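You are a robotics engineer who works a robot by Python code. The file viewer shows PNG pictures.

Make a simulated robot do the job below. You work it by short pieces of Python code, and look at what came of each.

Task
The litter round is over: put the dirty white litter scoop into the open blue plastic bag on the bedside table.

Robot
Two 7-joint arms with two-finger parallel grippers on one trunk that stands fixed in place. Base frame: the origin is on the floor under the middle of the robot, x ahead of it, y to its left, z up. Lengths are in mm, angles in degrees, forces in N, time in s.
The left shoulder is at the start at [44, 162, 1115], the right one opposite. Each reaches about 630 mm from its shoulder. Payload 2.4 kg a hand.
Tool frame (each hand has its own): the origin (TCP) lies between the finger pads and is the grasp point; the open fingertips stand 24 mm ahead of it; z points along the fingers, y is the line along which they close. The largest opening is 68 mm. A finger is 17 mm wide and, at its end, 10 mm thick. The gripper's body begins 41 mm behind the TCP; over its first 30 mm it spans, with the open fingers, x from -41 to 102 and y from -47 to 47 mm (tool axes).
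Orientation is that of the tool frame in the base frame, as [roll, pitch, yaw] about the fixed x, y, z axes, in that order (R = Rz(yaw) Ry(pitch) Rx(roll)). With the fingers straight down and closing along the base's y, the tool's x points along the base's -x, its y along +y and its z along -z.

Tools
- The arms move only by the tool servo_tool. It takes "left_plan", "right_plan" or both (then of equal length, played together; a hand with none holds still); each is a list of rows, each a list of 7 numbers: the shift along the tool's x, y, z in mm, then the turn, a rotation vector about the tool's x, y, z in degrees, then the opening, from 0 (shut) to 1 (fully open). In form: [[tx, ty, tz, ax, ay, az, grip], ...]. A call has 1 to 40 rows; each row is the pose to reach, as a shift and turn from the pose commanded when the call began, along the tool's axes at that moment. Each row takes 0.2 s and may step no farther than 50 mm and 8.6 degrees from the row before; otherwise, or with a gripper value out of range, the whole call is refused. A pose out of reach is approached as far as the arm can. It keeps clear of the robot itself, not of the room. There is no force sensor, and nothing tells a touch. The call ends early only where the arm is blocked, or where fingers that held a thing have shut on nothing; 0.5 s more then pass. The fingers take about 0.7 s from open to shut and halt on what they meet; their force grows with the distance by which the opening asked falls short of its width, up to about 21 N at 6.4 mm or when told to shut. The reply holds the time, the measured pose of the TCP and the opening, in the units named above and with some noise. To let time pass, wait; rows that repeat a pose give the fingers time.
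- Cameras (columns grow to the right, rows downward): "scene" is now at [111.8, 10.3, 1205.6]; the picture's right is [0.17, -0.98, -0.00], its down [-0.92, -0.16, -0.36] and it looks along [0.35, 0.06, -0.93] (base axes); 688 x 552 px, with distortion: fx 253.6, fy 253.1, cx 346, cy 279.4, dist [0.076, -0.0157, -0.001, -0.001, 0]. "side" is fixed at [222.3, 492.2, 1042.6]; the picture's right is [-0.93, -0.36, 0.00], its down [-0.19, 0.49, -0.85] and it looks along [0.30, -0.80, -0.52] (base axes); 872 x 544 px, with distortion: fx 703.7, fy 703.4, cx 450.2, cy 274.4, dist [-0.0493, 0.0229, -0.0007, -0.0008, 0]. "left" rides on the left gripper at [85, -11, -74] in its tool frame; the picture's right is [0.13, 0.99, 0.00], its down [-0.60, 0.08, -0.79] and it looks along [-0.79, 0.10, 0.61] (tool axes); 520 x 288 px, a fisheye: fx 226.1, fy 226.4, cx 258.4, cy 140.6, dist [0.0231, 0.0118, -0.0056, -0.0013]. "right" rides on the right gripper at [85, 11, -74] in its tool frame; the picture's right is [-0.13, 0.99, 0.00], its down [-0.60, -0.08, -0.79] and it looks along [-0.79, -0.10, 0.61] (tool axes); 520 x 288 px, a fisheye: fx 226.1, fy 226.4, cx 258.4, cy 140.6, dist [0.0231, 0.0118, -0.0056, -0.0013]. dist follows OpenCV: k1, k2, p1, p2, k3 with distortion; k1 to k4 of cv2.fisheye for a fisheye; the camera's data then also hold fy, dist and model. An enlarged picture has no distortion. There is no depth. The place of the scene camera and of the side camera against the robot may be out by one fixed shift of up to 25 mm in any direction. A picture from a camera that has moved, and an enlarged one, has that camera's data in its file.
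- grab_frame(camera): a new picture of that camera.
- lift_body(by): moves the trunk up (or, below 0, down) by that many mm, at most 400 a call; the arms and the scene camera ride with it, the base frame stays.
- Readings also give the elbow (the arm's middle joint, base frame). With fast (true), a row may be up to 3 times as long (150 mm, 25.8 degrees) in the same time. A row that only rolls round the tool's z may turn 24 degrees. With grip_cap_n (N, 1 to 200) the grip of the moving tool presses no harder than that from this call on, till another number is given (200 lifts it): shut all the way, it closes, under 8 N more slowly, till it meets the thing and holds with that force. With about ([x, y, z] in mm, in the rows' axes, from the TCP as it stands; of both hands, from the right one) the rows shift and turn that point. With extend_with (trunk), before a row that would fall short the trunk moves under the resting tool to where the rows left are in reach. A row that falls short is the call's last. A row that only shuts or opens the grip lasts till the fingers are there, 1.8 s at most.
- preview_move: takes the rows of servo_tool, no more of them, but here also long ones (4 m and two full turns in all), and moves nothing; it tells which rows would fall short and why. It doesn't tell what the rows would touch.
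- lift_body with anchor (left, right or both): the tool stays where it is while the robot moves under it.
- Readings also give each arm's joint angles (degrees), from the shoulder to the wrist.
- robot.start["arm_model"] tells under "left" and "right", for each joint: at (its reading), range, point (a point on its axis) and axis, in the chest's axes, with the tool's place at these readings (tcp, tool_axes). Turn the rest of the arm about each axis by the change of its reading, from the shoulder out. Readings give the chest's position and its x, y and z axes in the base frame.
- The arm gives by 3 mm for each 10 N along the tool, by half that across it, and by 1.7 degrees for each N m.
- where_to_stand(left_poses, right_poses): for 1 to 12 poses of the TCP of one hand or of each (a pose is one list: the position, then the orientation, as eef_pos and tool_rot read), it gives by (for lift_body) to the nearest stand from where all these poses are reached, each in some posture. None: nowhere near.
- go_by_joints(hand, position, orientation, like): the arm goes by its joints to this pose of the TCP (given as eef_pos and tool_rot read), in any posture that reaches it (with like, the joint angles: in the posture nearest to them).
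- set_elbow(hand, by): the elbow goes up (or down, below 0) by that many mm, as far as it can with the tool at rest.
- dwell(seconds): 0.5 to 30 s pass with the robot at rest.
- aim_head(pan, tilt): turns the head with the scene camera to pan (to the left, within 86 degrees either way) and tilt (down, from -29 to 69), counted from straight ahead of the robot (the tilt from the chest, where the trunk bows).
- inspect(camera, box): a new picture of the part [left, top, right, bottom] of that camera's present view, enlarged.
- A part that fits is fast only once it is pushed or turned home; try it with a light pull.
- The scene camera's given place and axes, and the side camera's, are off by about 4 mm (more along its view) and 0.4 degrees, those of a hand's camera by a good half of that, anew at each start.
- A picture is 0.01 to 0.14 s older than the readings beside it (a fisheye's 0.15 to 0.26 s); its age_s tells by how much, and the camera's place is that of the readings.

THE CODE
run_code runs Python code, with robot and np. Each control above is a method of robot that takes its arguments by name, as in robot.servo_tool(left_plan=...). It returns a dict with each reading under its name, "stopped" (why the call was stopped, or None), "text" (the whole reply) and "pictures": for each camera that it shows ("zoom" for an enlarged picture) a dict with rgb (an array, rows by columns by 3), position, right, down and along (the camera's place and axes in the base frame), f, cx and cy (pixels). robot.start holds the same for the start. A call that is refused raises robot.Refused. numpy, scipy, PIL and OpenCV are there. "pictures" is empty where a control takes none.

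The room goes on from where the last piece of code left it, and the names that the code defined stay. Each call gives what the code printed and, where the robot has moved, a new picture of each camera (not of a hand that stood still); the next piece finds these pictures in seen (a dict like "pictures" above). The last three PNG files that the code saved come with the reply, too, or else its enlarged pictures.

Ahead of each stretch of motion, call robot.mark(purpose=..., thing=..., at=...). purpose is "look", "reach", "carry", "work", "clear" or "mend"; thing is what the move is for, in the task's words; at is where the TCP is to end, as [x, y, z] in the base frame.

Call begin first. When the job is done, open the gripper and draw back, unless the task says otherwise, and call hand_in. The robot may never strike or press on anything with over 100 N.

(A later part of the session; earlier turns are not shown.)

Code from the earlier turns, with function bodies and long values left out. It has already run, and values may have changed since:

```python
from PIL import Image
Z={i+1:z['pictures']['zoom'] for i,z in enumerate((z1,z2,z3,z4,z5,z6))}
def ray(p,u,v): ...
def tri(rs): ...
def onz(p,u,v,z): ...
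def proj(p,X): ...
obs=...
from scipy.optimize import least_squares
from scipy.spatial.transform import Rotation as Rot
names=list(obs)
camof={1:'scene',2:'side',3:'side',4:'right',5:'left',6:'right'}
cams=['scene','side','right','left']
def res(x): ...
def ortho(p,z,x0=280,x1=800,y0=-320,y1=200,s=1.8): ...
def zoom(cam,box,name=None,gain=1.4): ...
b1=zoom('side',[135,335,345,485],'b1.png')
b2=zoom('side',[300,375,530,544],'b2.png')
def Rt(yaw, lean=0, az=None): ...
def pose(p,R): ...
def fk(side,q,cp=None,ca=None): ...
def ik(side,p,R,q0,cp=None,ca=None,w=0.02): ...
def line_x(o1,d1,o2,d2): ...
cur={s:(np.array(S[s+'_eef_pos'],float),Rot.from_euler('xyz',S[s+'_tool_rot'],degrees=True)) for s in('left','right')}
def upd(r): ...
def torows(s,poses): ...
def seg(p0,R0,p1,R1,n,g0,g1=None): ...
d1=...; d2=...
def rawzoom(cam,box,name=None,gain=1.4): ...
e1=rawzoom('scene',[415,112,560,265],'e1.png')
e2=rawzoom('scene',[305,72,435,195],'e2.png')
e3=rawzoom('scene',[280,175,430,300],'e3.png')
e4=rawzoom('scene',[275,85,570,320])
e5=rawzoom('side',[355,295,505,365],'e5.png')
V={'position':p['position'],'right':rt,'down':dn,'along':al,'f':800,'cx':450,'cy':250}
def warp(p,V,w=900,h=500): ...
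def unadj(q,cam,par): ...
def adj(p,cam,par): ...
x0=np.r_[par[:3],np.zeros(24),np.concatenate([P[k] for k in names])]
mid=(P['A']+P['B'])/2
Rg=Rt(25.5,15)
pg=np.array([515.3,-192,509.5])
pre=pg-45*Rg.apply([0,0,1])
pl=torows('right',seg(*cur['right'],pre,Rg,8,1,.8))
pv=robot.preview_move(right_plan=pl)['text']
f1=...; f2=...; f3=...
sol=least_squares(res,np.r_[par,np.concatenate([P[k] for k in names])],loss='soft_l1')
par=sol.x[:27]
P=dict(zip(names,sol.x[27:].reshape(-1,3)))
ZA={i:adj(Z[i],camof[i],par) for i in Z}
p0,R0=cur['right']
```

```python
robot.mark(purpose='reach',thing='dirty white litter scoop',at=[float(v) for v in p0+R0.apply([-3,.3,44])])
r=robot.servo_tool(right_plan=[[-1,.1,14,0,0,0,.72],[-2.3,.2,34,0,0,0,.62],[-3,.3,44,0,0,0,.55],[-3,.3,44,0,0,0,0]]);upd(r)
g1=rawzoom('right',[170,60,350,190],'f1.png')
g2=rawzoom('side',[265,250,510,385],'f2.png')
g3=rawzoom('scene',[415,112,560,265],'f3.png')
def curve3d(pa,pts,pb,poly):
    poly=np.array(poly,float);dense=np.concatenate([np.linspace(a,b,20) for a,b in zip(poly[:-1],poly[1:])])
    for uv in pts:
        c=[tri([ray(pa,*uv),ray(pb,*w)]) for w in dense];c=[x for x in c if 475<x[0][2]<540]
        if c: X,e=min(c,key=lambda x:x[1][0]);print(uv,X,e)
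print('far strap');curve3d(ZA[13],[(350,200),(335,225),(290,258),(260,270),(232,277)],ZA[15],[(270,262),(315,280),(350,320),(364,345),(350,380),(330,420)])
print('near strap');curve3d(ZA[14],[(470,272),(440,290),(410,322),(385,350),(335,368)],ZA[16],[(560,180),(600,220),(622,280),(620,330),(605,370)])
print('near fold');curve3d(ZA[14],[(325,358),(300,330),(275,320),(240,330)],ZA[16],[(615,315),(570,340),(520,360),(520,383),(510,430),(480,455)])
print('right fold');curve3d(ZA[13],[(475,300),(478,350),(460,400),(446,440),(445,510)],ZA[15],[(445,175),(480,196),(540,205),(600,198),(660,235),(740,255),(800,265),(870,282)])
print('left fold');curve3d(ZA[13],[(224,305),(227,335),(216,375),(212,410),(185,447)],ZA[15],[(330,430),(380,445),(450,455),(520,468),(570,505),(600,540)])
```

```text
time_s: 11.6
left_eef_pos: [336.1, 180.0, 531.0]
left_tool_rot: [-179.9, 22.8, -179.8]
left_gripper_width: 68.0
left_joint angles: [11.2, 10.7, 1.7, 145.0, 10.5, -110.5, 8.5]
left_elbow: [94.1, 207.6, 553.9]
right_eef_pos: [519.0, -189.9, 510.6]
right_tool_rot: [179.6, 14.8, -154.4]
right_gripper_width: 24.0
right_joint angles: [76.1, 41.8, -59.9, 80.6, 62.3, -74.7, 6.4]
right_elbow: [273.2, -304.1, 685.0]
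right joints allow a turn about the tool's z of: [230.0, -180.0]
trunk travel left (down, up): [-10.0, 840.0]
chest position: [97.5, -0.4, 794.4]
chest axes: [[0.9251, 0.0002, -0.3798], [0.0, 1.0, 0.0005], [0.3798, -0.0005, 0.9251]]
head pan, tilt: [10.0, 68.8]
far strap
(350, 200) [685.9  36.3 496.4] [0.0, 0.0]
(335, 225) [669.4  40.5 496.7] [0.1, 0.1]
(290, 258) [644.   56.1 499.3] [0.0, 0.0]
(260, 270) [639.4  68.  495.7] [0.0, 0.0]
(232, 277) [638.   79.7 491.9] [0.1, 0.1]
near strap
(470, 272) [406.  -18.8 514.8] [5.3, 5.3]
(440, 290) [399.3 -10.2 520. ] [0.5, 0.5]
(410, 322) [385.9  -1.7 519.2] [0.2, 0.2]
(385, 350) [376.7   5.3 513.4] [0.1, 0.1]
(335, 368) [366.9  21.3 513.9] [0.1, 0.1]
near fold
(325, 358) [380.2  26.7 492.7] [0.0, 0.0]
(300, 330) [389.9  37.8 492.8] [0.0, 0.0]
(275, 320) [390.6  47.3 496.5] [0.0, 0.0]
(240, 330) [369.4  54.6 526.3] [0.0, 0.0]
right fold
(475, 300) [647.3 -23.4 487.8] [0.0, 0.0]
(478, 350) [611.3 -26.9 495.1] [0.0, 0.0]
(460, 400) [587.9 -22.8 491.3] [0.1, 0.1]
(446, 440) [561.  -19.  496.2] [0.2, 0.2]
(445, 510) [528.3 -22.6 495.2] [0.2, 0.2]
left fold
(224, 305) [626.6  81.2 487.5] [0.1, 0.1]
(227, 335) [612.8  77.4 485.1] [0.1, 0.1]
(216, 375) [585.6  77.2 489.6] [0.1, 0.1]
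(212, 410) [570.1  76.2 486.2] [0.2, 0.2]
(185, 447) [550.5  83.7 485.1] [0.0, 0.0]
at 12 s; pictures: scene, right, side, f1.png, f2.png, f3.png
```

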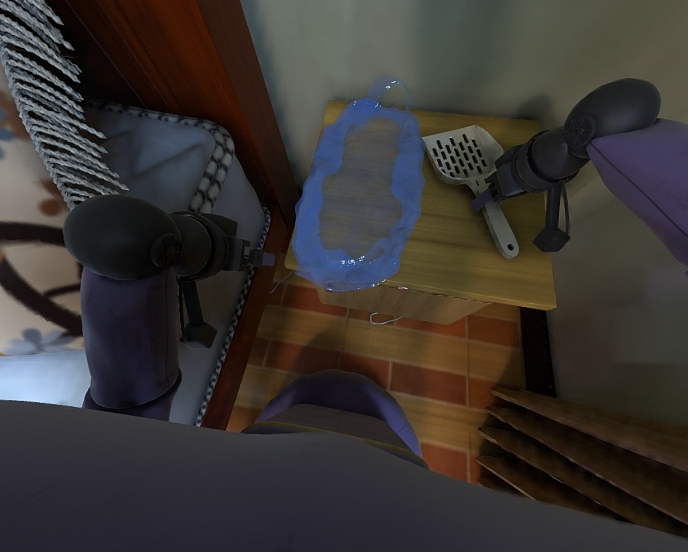

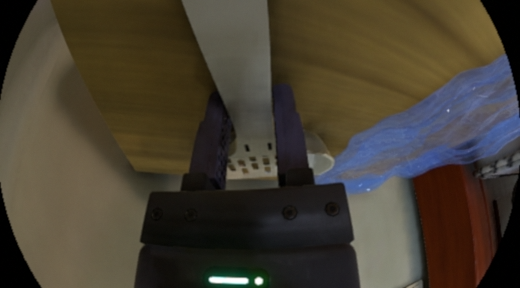

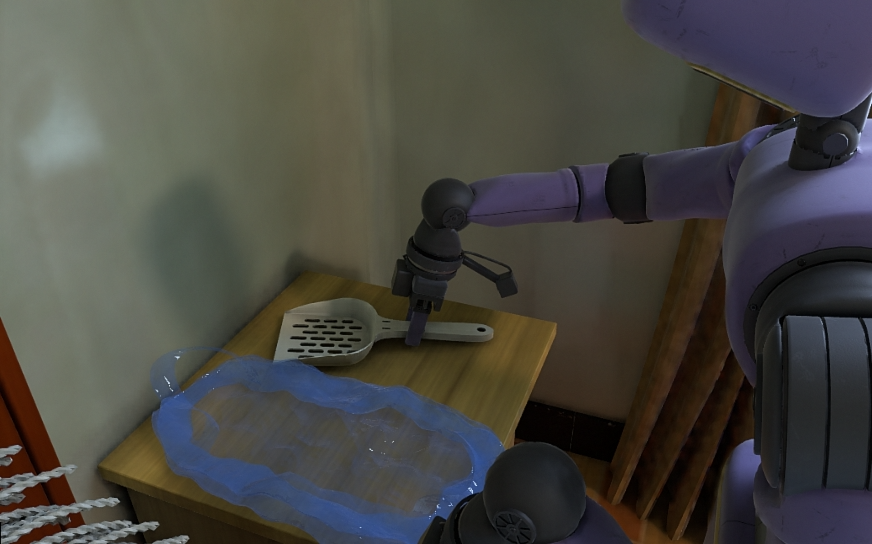

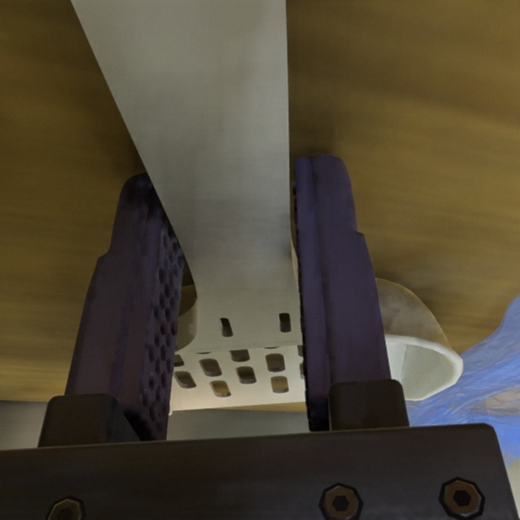

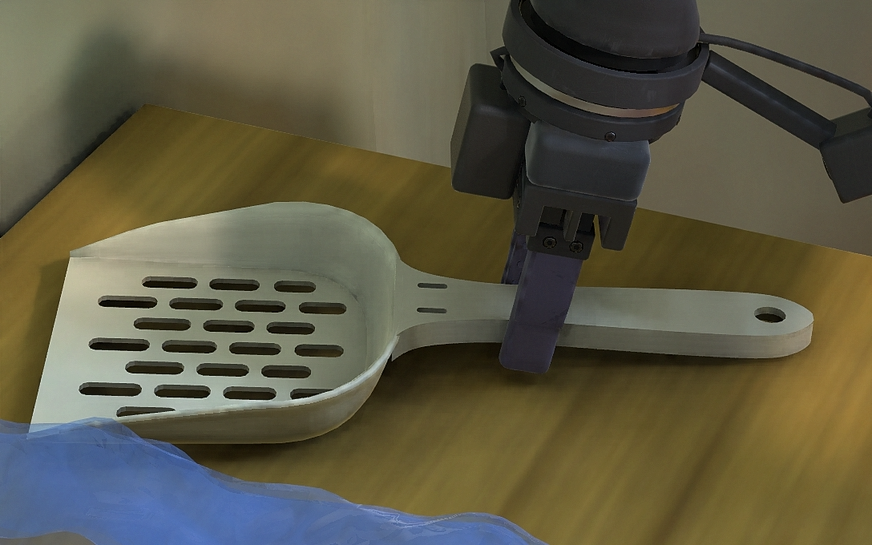

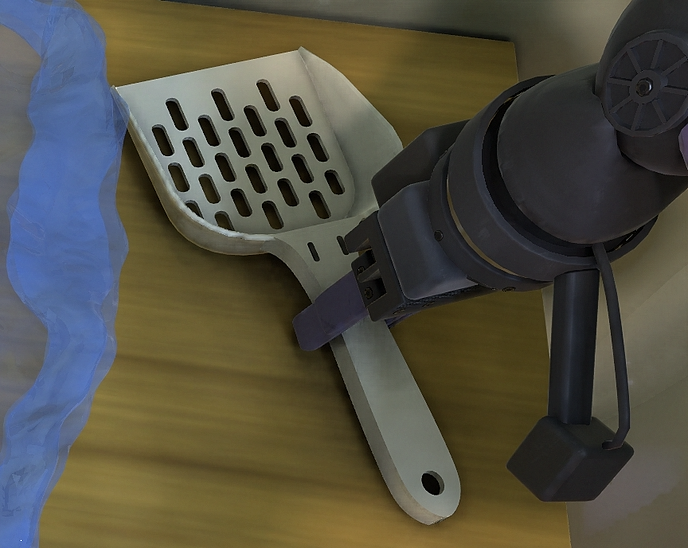

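```python
G2=adj(g2,'side',par);G3=adj(g3,'scene',par)
Q={}
for n,a,b in (('hole',(769,315),(433,483)),('A',(27,438),(113,87)),('B',(69,256),(301,47)),('s1',(431,310),(313,251))):
    Q[n],e=tri([ray(G2,*a),ray(G3,*b)]);print(n,Q[n],e)
pG,RG=cur['right']
mid=(Q['A']+Q['B'])/2;hd=np.degrees(np.arctan2(*(mid-Q['hole'])[1::-1]));print(hd)
T={n:RG.inv().apply(Q[n]-pG) for n in Q};T['mid']=(T['A']+T['B'])/2
RF=Rot.from_euler('z',0.8-hd,degrees=True)*RG
pF=np.array([664,28.5,0])-RF.apply(T['mid']);pF[2]=pG[2]+3
print(pF,{n:pF+RF.apply(T[n]) for n in T})
RH=Rot.from_euler('y',4,degrees=True)*RF;pH=pF+[-12,0,52]
ctrl=np.array([pG,pG+[-10,-8,75],[pH[0]+10,-110,pG[2]+85],pH+[0,-25,25],pH])
from scipy.special import comb
def bez(ctrl,n):
    k=len(ctrl)-1;t=np.linspace(0,1,400);c=sum(comb(k,i)*((1-t)**(k-i)*t**i)[:,None]*ctrl[i] for i in range(k+1))
    s=np.r_[0,np.cumsum(np.linalg.norm(np.diff(c,axis=0),axis=1))];s/=s[-1]
    u=np.arange(1,n+1)/n;u=u*u*(3-2*u)
    return np.stack([np.interp(u,s,c[:,j]) for j in range(3)],1),u
pts,u=bez(ctrl,14);rv=(RH*RG.inv()).as_rotvec()
pl=torows('right',[(p,Rot.from_rotvec(rv*np.clip((t-.1)/.9,0,1))*RG,0) for p,t in zip(pts,u)])
print(pts)
pv=robot.preview_move(right_plan=pl+torows('right',[(pF,RF,0)]))['text'];print(pv)
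if 'every row' in pv:
    robot.mark(purpose='carry',thing='dirty white litter scoop',at=[float(v) for v in pF])
    r=robot.servo_tool(right_plan=pl);upd(r)
    h1=rawzoom('side',[130,280,520,544],'f1.png')
    h2=rawzoom('scene',[280,72,450,300],'f2.png')
    h3=rawzoom('right',[170,60,350,190],'f3.png')
```

```text
hole [ 440.4 -223.4  492.9] [0.1, 0.1]
A [655.3 -65.7 493.7] [0.1, 0.1]
B [ 700.5 -164.4  495. ] [0.4, 0.4]
s1 [ 548.5 -164.5  507.6] [0.0, 0.0]
24.511885251059475
[488.4  23.9 513.6] {'hole': array([403. ,  24.9, 495.9]), 'A': array([663.2,  82.8, 496.7]), 'B': array([664.8, -25.8, 498. ]), 's1': array([525.6,  35.3, 510.6]), 'mid': array([664. ,  28.5, 497.3])}
[[ 518.5 -190.2  514.4]
 [ 516.8 -190.1  525. ]
 [ 513.4 -186.2  540.7]
 [ 508.4 -174.7  557.5]
 [ 502.4 -155.1  570.9]
 [ 496.6 -130.3  579.7]
 [ 491.3 -103.2  584.5]
 [ 486.7  -75.5  586.2]
 [ 483.   -48.9  585.6]
 [ 480.1  -24.6  583. ]
 [ 478.1   -3.9  578.8]
 [ 476.9   11.6  573.4]
 [ 476.5   21.   568.1]
 [ 476.4   23.9  565.6]]
every row is in reach
time_s: 15.4
left_eef_pos: [336.9, 180.1, 530.5]
left_tool_rot: [-179.8, 22.8, -179.8]
left_gripper_width: 68.0
left_joint angles: [11.1, 10.7, 1.6, 145.0, 10.5, -110.4, 8.5]
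left_elbow: [91.8, 207.2, 552.4]
right_eef_pos: [473.5, 24.9, 565.2]
right_tool_rot: [179.5, 11.0, -177.9]
right_gripper_width: 23.8
right_joint angles: [85.1, 7.3, -66.7, 82.9, 50.1, -98.4, 62.2]
right_elbow: [330.0, -169.3, 688.3]
right joints allow a turn about the tool's z of: [150.0, -240.0]
trunk travel left (down, up): [-10.0, 840.0]
chest position: [97.6, 1.1, 796.0]
chest axes: [[0.9251, -0.0003, -0.3796], [0.0, 1.0, -0.0008], [0.3796, 0.0008, 0.9251]]
head pan, tilt: [10.0, 68.8]
at 15 s; pictures: scene, right, side, f1.png, f2.png, f3.png
```

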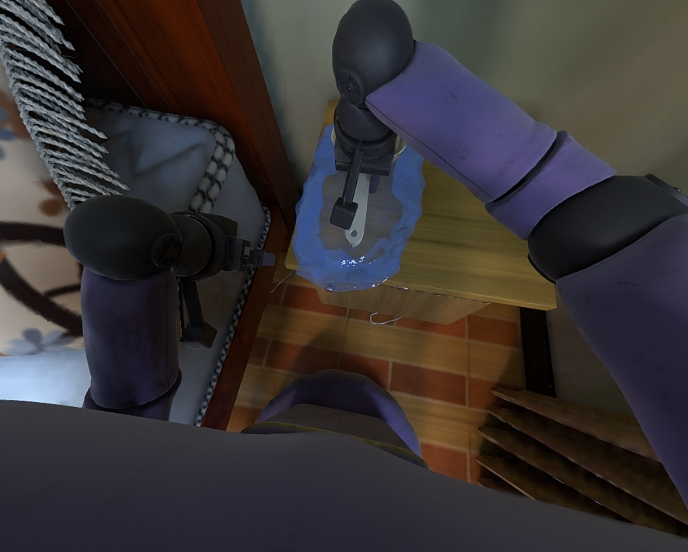

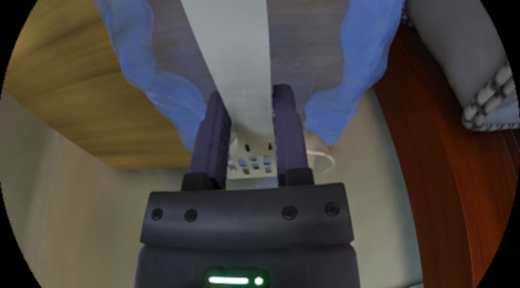

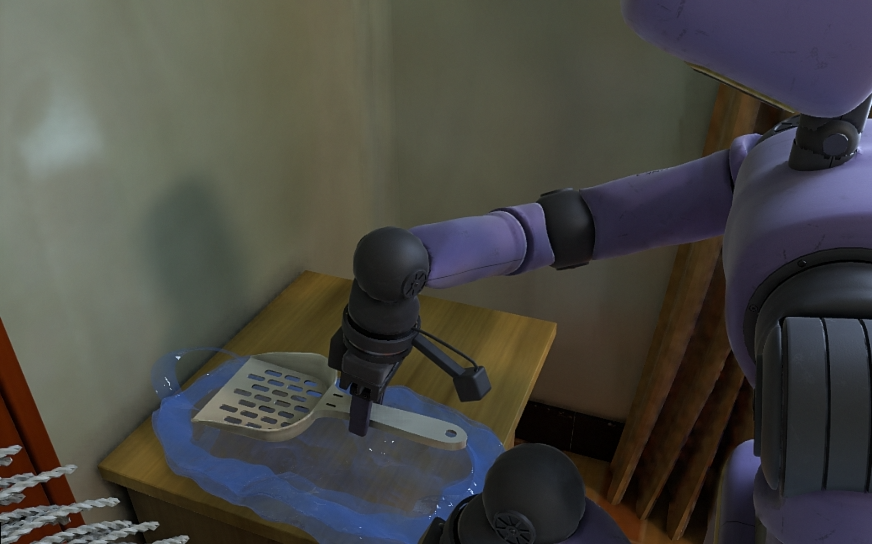

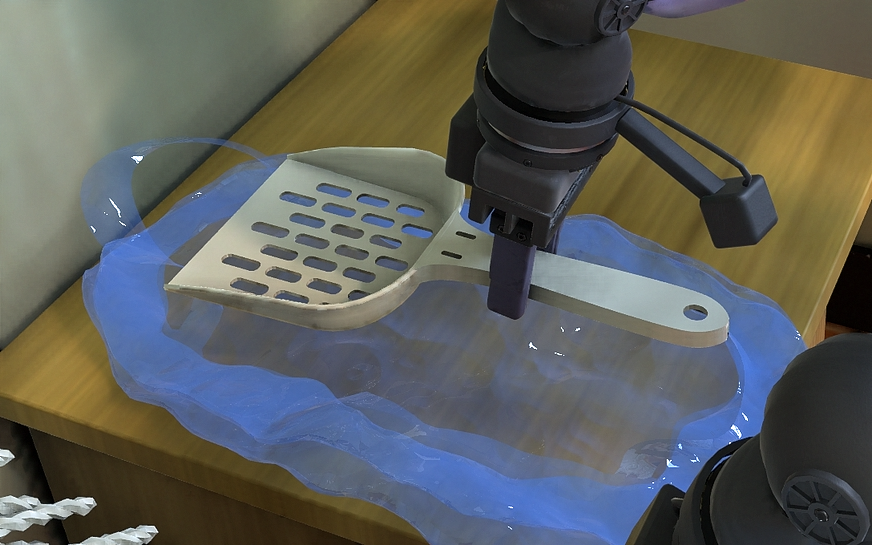

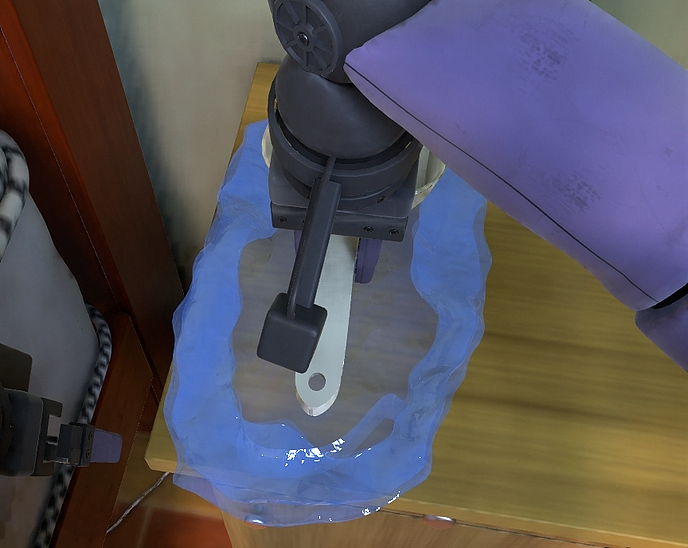

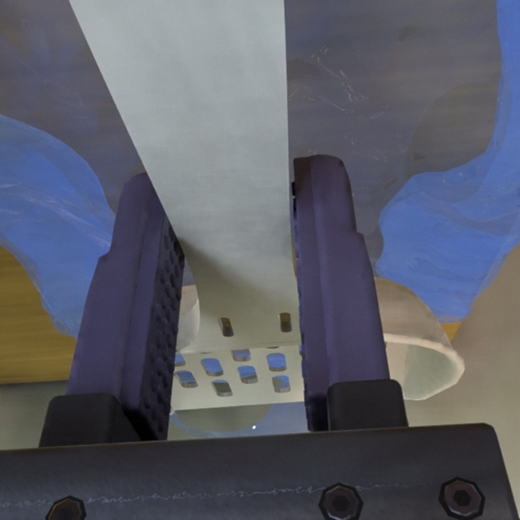

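```python
H1=adj(h1,'side',par);H2=adj(h2,'scene',par)
p0,R0=cur['right']
for n,uv in (('A',(164,288)),('B',(288,156)),('hole',(695,312)),('s1',(451,254))):
    X=p0+R0.apply(T[n]);print(n,X,proj(H1,X),uv,onz(H1,*uv,X[2]))
print(tri([ray(H1,695,312),ray(H2,317,382)]))
print('bowl sides',onz(H2,262,145,556),onz(H2,445,168,556))
H3=adj(h3,'right',par)
print('folds',onz(H3,379,220,486),onz(H3,112,212,495),onz(H3,70,152,495))
```

```text
A [646.5  84.5 536.7] [[167.7 285.6]] (164, 288) [647.1  86.4 536.7]
B [648.7 -24.1 537.9] [[290.1 155.4]] (288, 156) [649.5 -23.3 537.9]
hole [387.1  25.5 553.2] [[698.8 312.7]] (695, 312) [388.9  25.6 553.2]
s1 [510.4  36.4 559.7] [[453.2 254.2]] (451, 254) [511.5  36.6 559.7]
(array([388.9,  25.3, 552.7]), [0.2, 0.2])
bowl sides [559.6  90.5 556. ] [560.1 -31.4 556. ]
folds [577.9  72.5 486. ] [545.9 -26.3 495. ] [513.8 -29.7 495. ]
at 15 s; pictures: none, as the robot has not moved
```

```python
way=[(474,24.3,557,4),(475.5,23.3,543,4),(478,22.6,531,3.8),(482,22.4,522.5,2.6),(485.5,22.4,516.5,1),(487,22.4,513.5,0)]
Rl=Rot.from_euler('y',-4,degrees=True)*R0
pl=torows('right',[(w[:3],Rot.from_euler('y',w[3],degrees=True)*Rot.from_euler('z',-.4*min(1,(i+1)/3),degrees=True)*Rl,0) for i,w in enumerate(way)])
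robot.mark(purpose='carry',thing='dirty white litter scoop',at=[487,22.4,513.5])
r=robot.servo_tool(right_plan=pl);upd(r)
h1=rawzoom('side',[130,310,520,544],'f1.png')
h2=rawzoom('scene',[280,72,450,300],'f2.png')
h3=rawzoom('right',[130,40,390,190],'f3.png')
```

```text
time_s: 17.1
left_eef_pos: [336.9, 180.1, 530.5]
left_tool_rot: [-179.8, 22.8, -179.8]
left_gripper_width: 68.0
left_joint angles: [11.1, 10.7, 1.6, 145.0, 10.5, -110.4, 8.5]
left_elbow: [91.8, 207.2, 552.4]
right_eef_pos: [487.3, 21.1, 512.2]
right_tool_rot: [179.8, 14.9, -178.3]
right_gripper_width: 23.8
right_joint angles: [81.0, 7.5, -72.0, 76.9, 43.6, -87.0, 61.2]
right_elbow: [321.0, -168.7, 673.7]
right joints allow a turn about the tool's z of: [150.0, -250.0]
trunk travel left (down, up): [-10.0, 840.0]
chest position: [97.6, 1.1, 796.1]
chest axes: [[0.9252, -0.0003, -0.3795], [0.0, 1.0, -0.0009], [0.3795, 0.0008, 0.9252]]
head pan, tilt: [10.0, 68.8]
at 17 s; pictures: scene, right, side, f1.png, f2.png, f3.png
```

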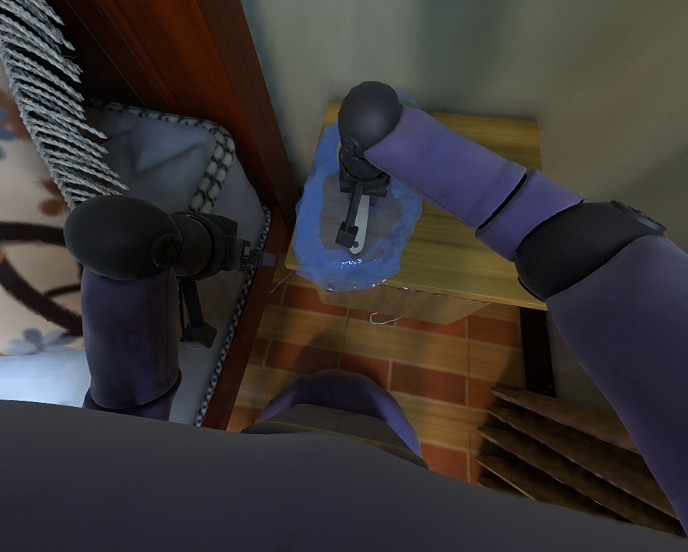

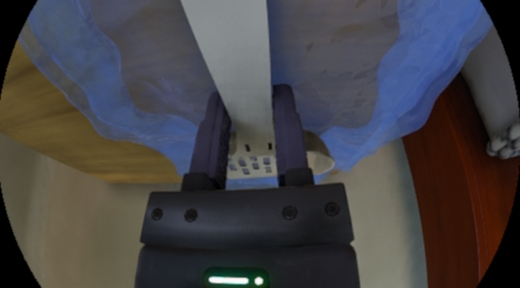

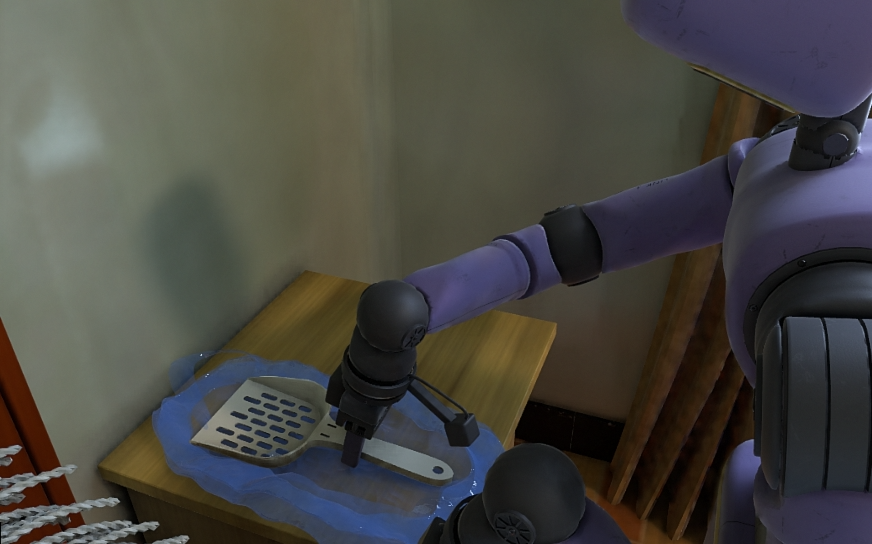

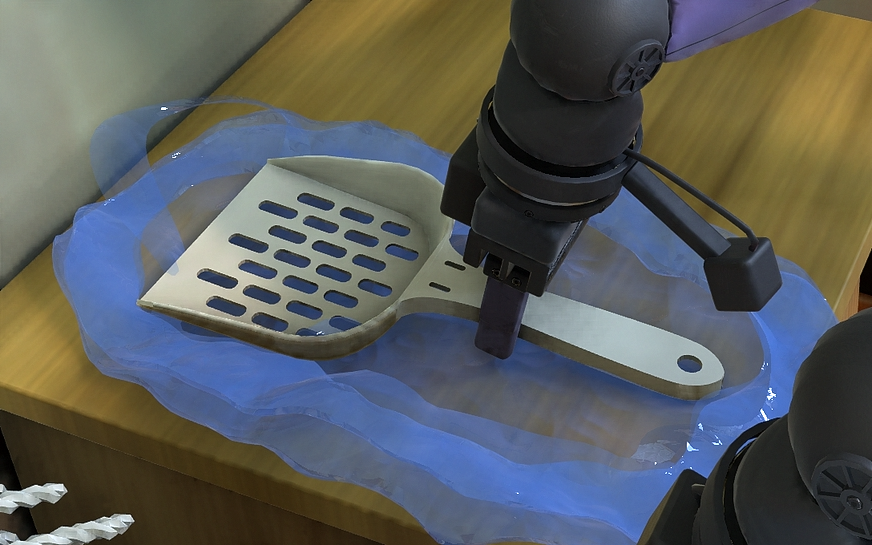

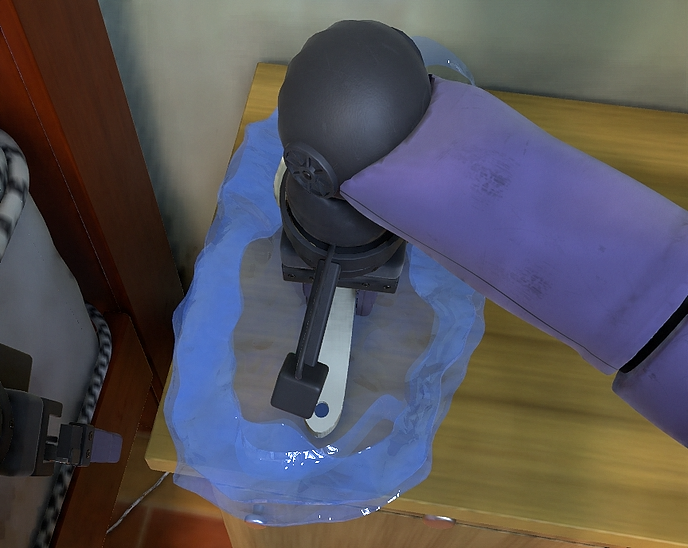

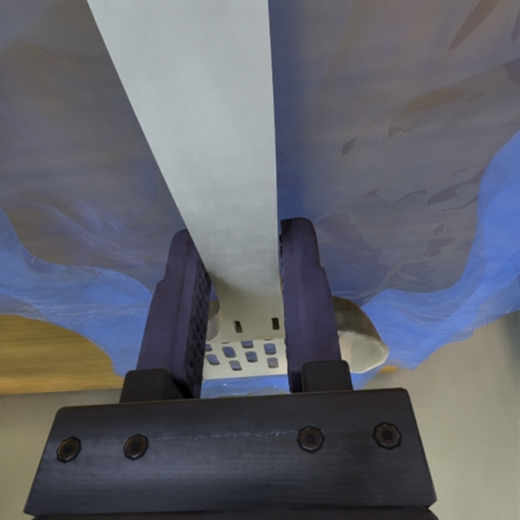

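```python
k1=rawzoom('side',[150,345,350,480],'f1.png')
k2=rawzoom('side',[380,420,520,520],'f2.png')
pl_=robot.grab_frame(camera='left')['pictures']['left']
V['position']=pl_['position']
Image.fromarray(np.clip(warp(pl_,V)*1.6,0,255).astype(np.uint8)).save('f3.png')
H1=adj(h1,'side',par);H2=adj(h2,'scene',par)
p0,R0=cur['right']
for n,uv in (('A',(137,303)),('B',(268,160)),('hole',(689,363))):
    X=p0+R0.apply(T[n]);print(n,X,onz(H1,*uv,X[2]))
print(tri([ray(H1,689,363),ray(H2,321,409)]))
```

```text
A [662.3  79.2 495.4] [664.2  79.9 495.4]
B [663.5 -29.4 497. ] [665.7 -29.8 497. ]
hole [401.9  22.4 494.3] [404.2  21.8 494.3]
(array([403.4,  23.3, 496. ]), [0.3, 0.3])
at 17 s; pictures: f1.png, f2.png, f3.png
```

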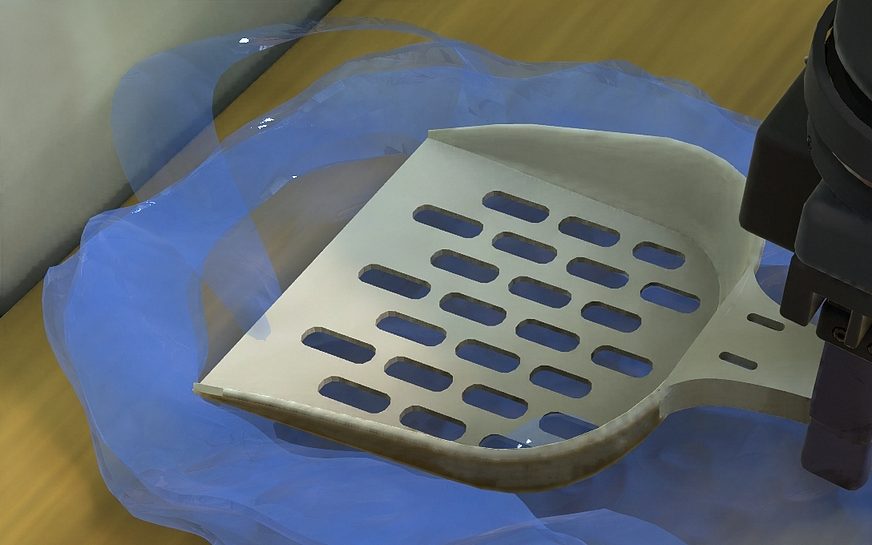

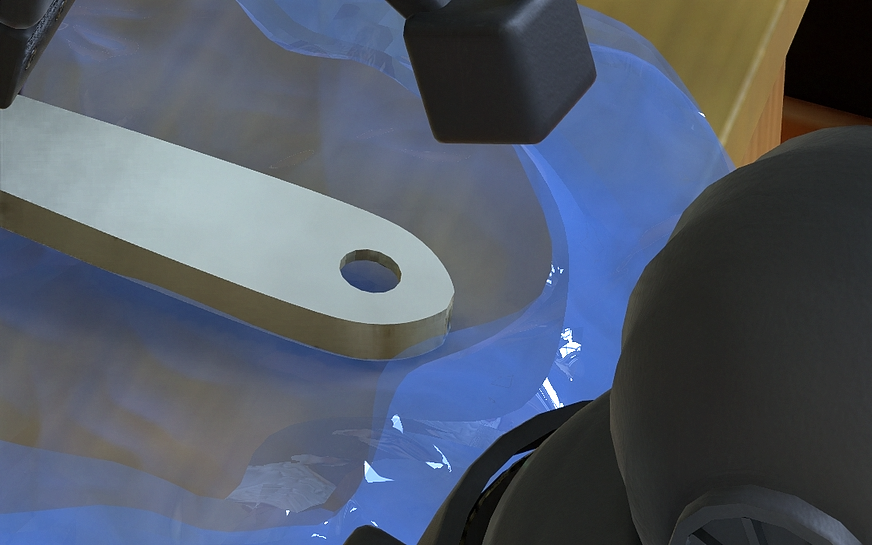

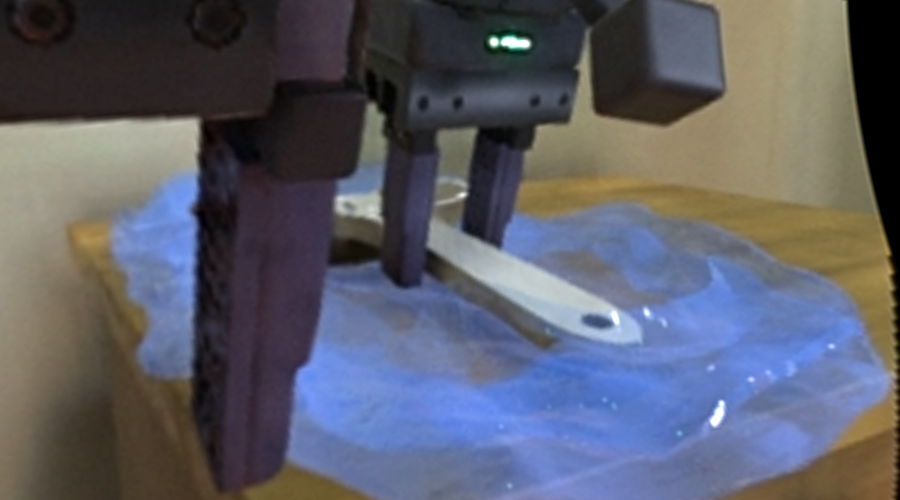

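```python
pE=np.array([440,-130,660.]);RE=Rt(8,15)
pts,u=bez(np.array([p0,p0+[-12,0,80],p0+[-30,-30,140],pE]),9);rv=(RE*R0.inv()).as_rotvec()
pl=[[0,0,0,0,0,0,.68]]+torows('right',[(p,Rot.from_rotvec(rv*t)*R0,.68+.32*float(np.clip((t-.15)/.6,0,1))) for p,t in zip(pts,u)])
pv=robot.preview_move(right_plan=pl)['text'];print(pv)
if 'every row' in pv:
    robot.mark(purpose='clear',thing='dirty white litter scoop',at=[float(v) for v in pE])
    r=robot.servo_tool(right_plan=pl);upd(r)
    m1=rawzoom('side',[130,310,520,544],'f1.png')
    m2=rawzoom('scene',[280,72,450,300],'f2.png')
    Image.fromarray(ortho(adj(m2,'scene',par),492)).save('f3.png')
```

```text
every row is in reach
time_s: 20.1
left_eef_pos: [336.9, 180.7, 530.6]
left_tool_rot: [-179.9, 22.8, -179.8]
left_gripper_width: 68.0
left_joint angles: [11.2, 10.7, 1.6, 145.0, 10.5, -110.5, 8.5]
left_elbow: [92.5, 209.5, 555.6]
right_eef_pos: [440.8, -130.7, 659.7]
right_tool_rot: [179.9, 15.2, -172.5]
right_gripper_width: 67.8
right_joint angles: [97.3, 47.1, -63.5, 117.4, 74.5, -100.1, 56.8]
right_elbow: [287.1, -321.2, 754.1]
right joints allow a turn about the tool's z of: [120.0, -230.0]
trunk travel left (down, up): [-10.0, 840.0]
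chest position: [97.4, -0.7, 794.5]
chest axes: [[0.9251, 0.0001, -0.3797], [0.0, 1.0, 0.0003], [0.3797, -0.0003, 0.9251]]
head pan, tilt: [10.0, 68.8]
at 20 s; pictures: scene, right, side, f1.png, f2.png, f3.png
```

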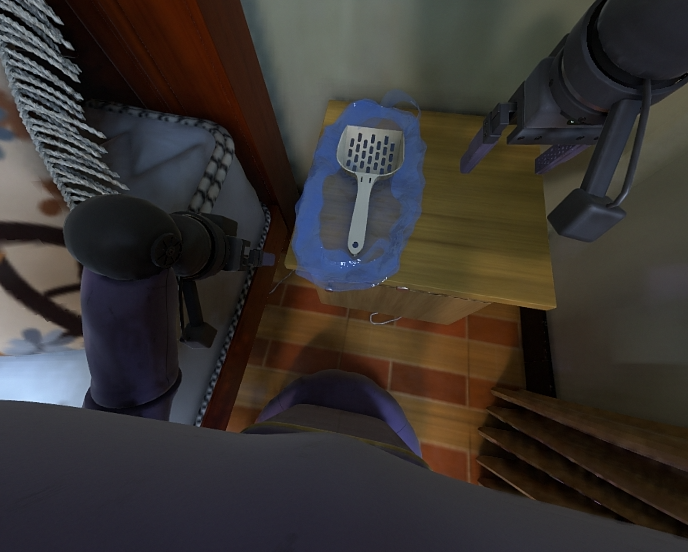

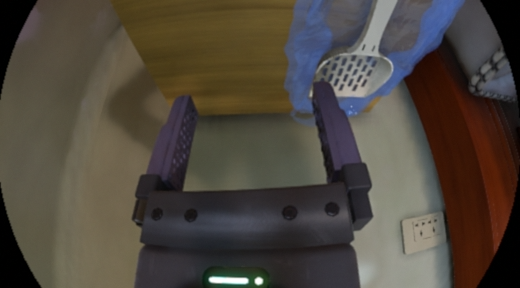

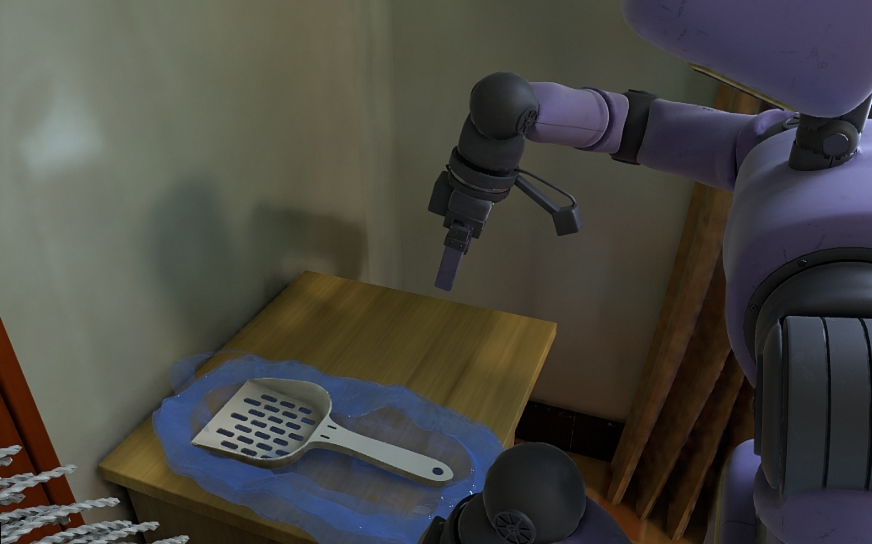

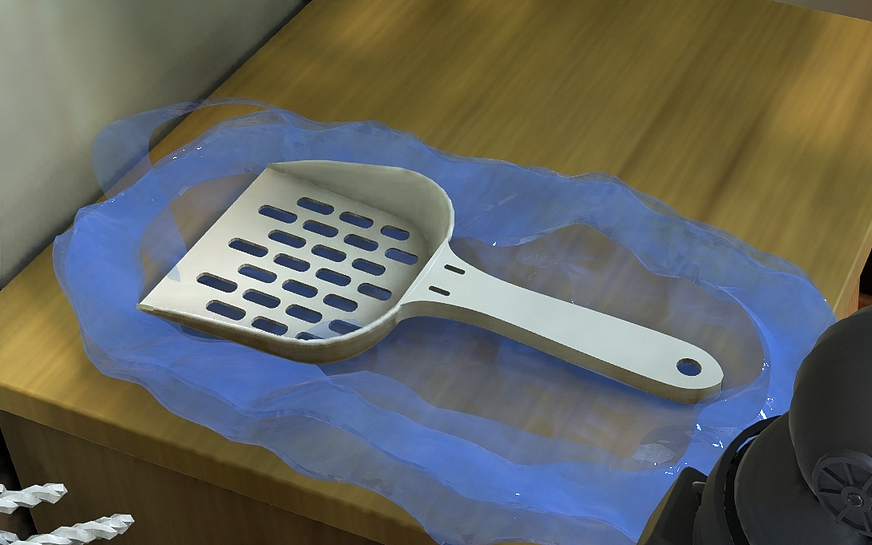

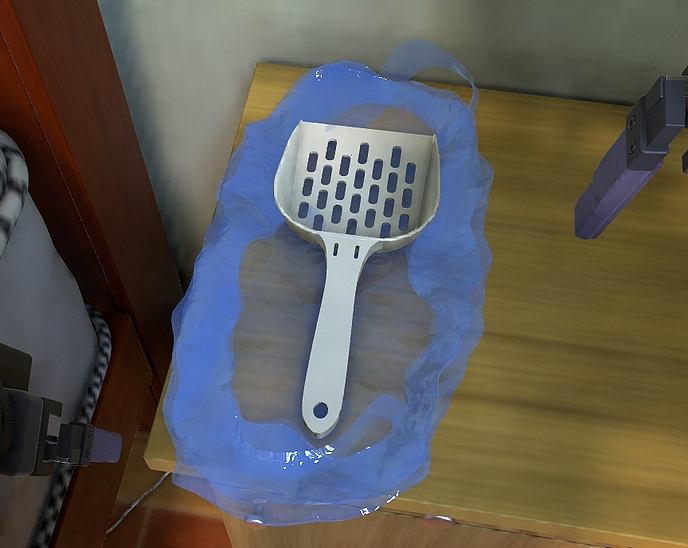

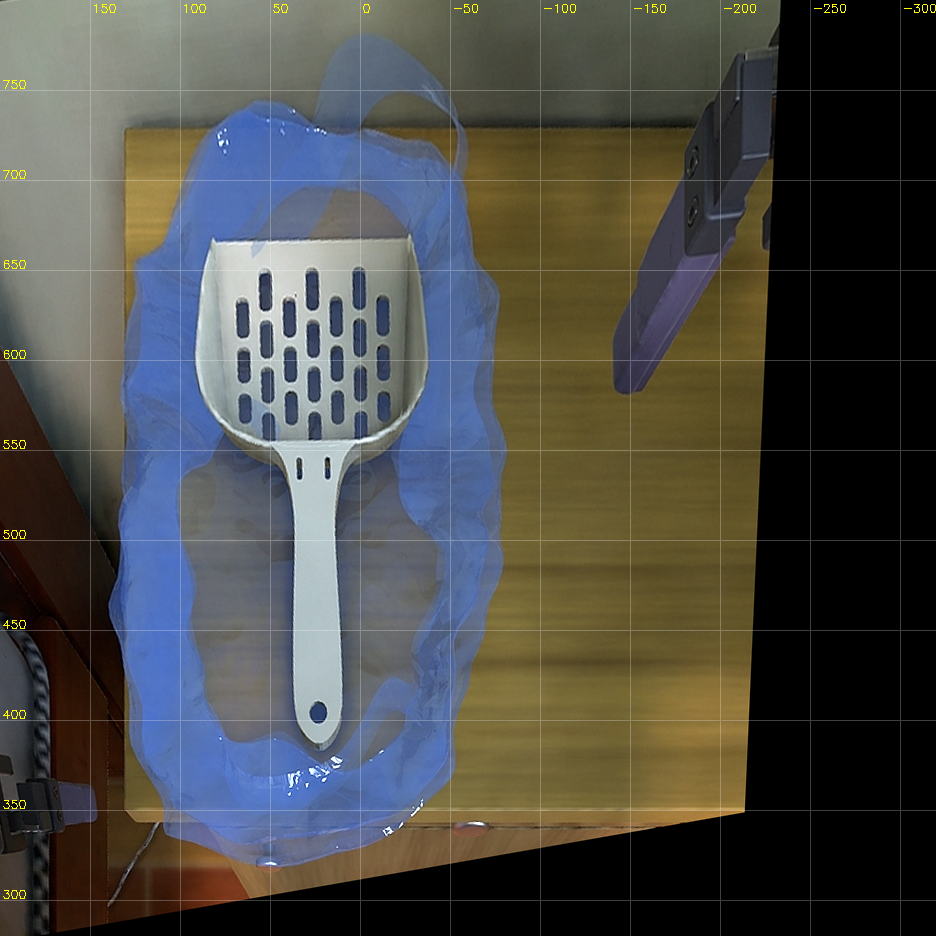

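```python
M1=adj(m1,'side',par);M2=adj(m2,'scene',par)
for n,a,b in (('hole',(688,367),(320,410)),('A',(137,306),(301,120)),('B',(269,164),(435,134))): print(n,*tri([ray(M1,*a),ray(M2,*b)]))
robot.mark(purpose='clear',thing='open blue plastic bag',at=[441,-131,780])
r=robot.lift_body(by=120);upd(r)
n1=rawzoom('side',[130,310,520,544],'f1.png')
n2=rawzoom('scene',[280,80,460,310],'f2.png')
```

```text
hole [403.9  23.4 493.3] [0.3, 0.3]
A [663.3  81.2 494.9] [0.0, 0.0]
B [663.5 -27.4 496.9] [0.1, 0.1]
time_s: 22.2
left_eef_pos: [338.0, 180.1, 651.7]
left_tool_rot: [179.9, 22.7, -179.8]
left_gripper_width: 68.0
left_joint angles: [10.5, 15.6, -2.2, 137.0, 13.6, -108.4, 13.7]
left_elbow: [90.5, 224.9, 676.7]
right_eef_pos: [439.7, -132.1, 778.7]
right_tool_rot: [-179.8, 15.0, -171.9]
right_gripper_width: 67.8
right_joint angles: [79.2, 37.8, -49.5, 107.4, 64.2, -108.3, 46.1]
right_elbow: [271.2, -295.2, 843.6]
trunk travel left (down, up): [-130.0, 720.0]
chest position: [65.6, 0.3, 916.5]
chest axes: [[0.9678, 0.0, -0.2516], [0.0, 1.0, 0.0001], [0.2516, -0.0001, 0.9678]]
head pan, tilt: [10.0, 68.8]
at 22 s; pictures: scene, right, left, side, f1.png, f2.png
```

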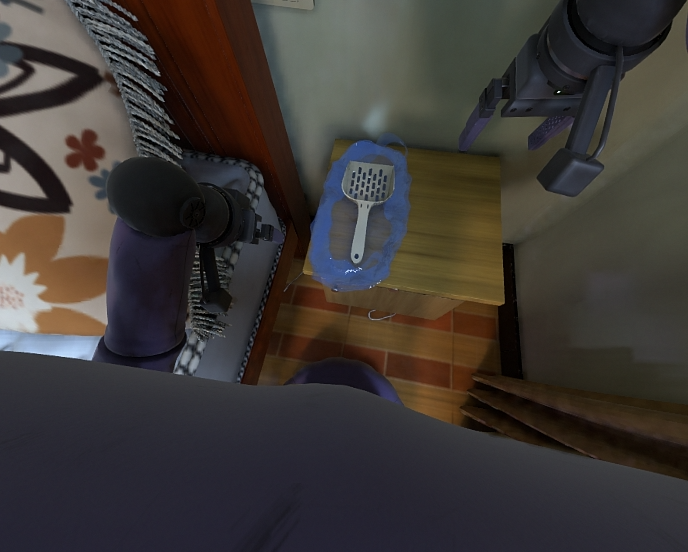

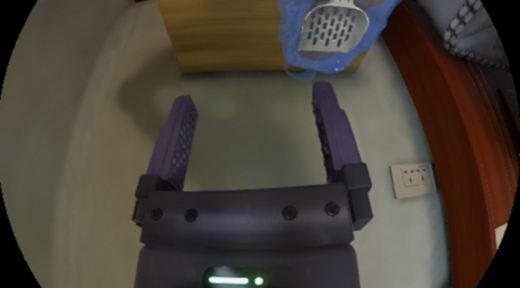

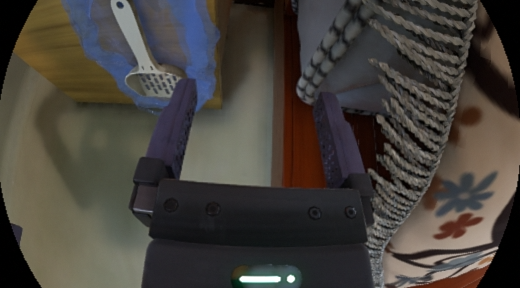

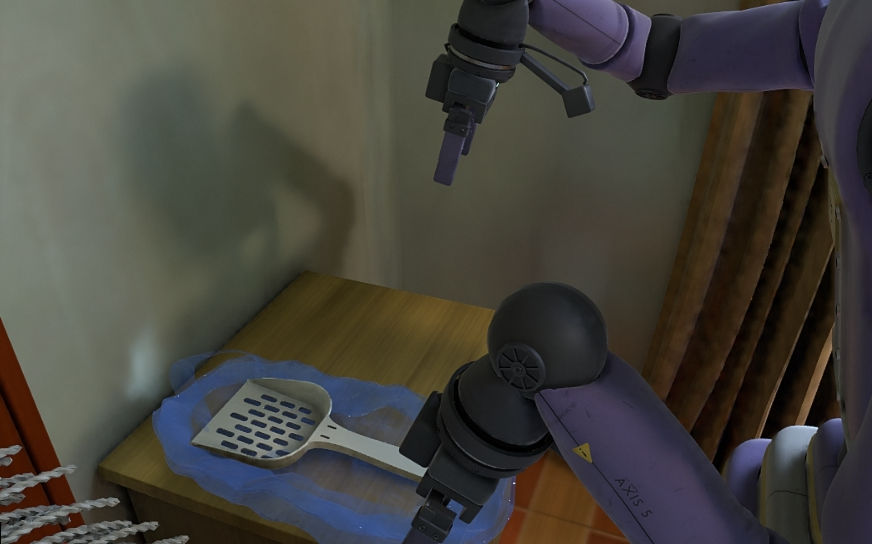

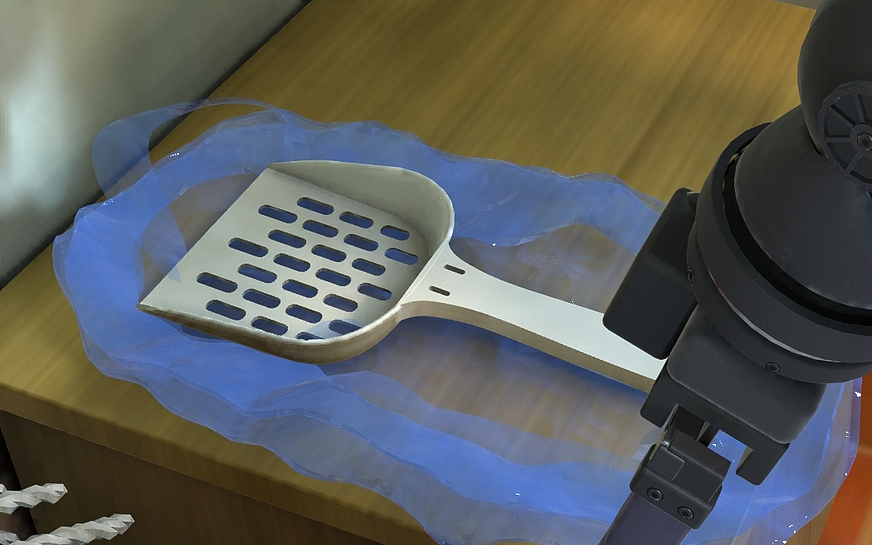

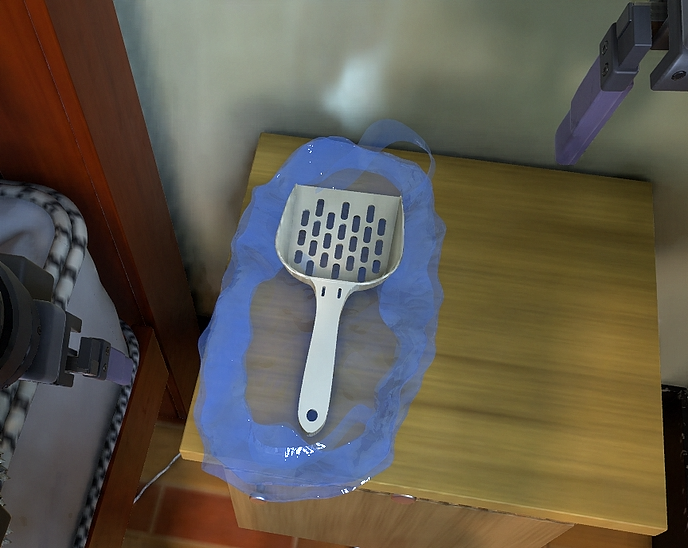

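Request:
hand_in()

```text
Handed in.
```

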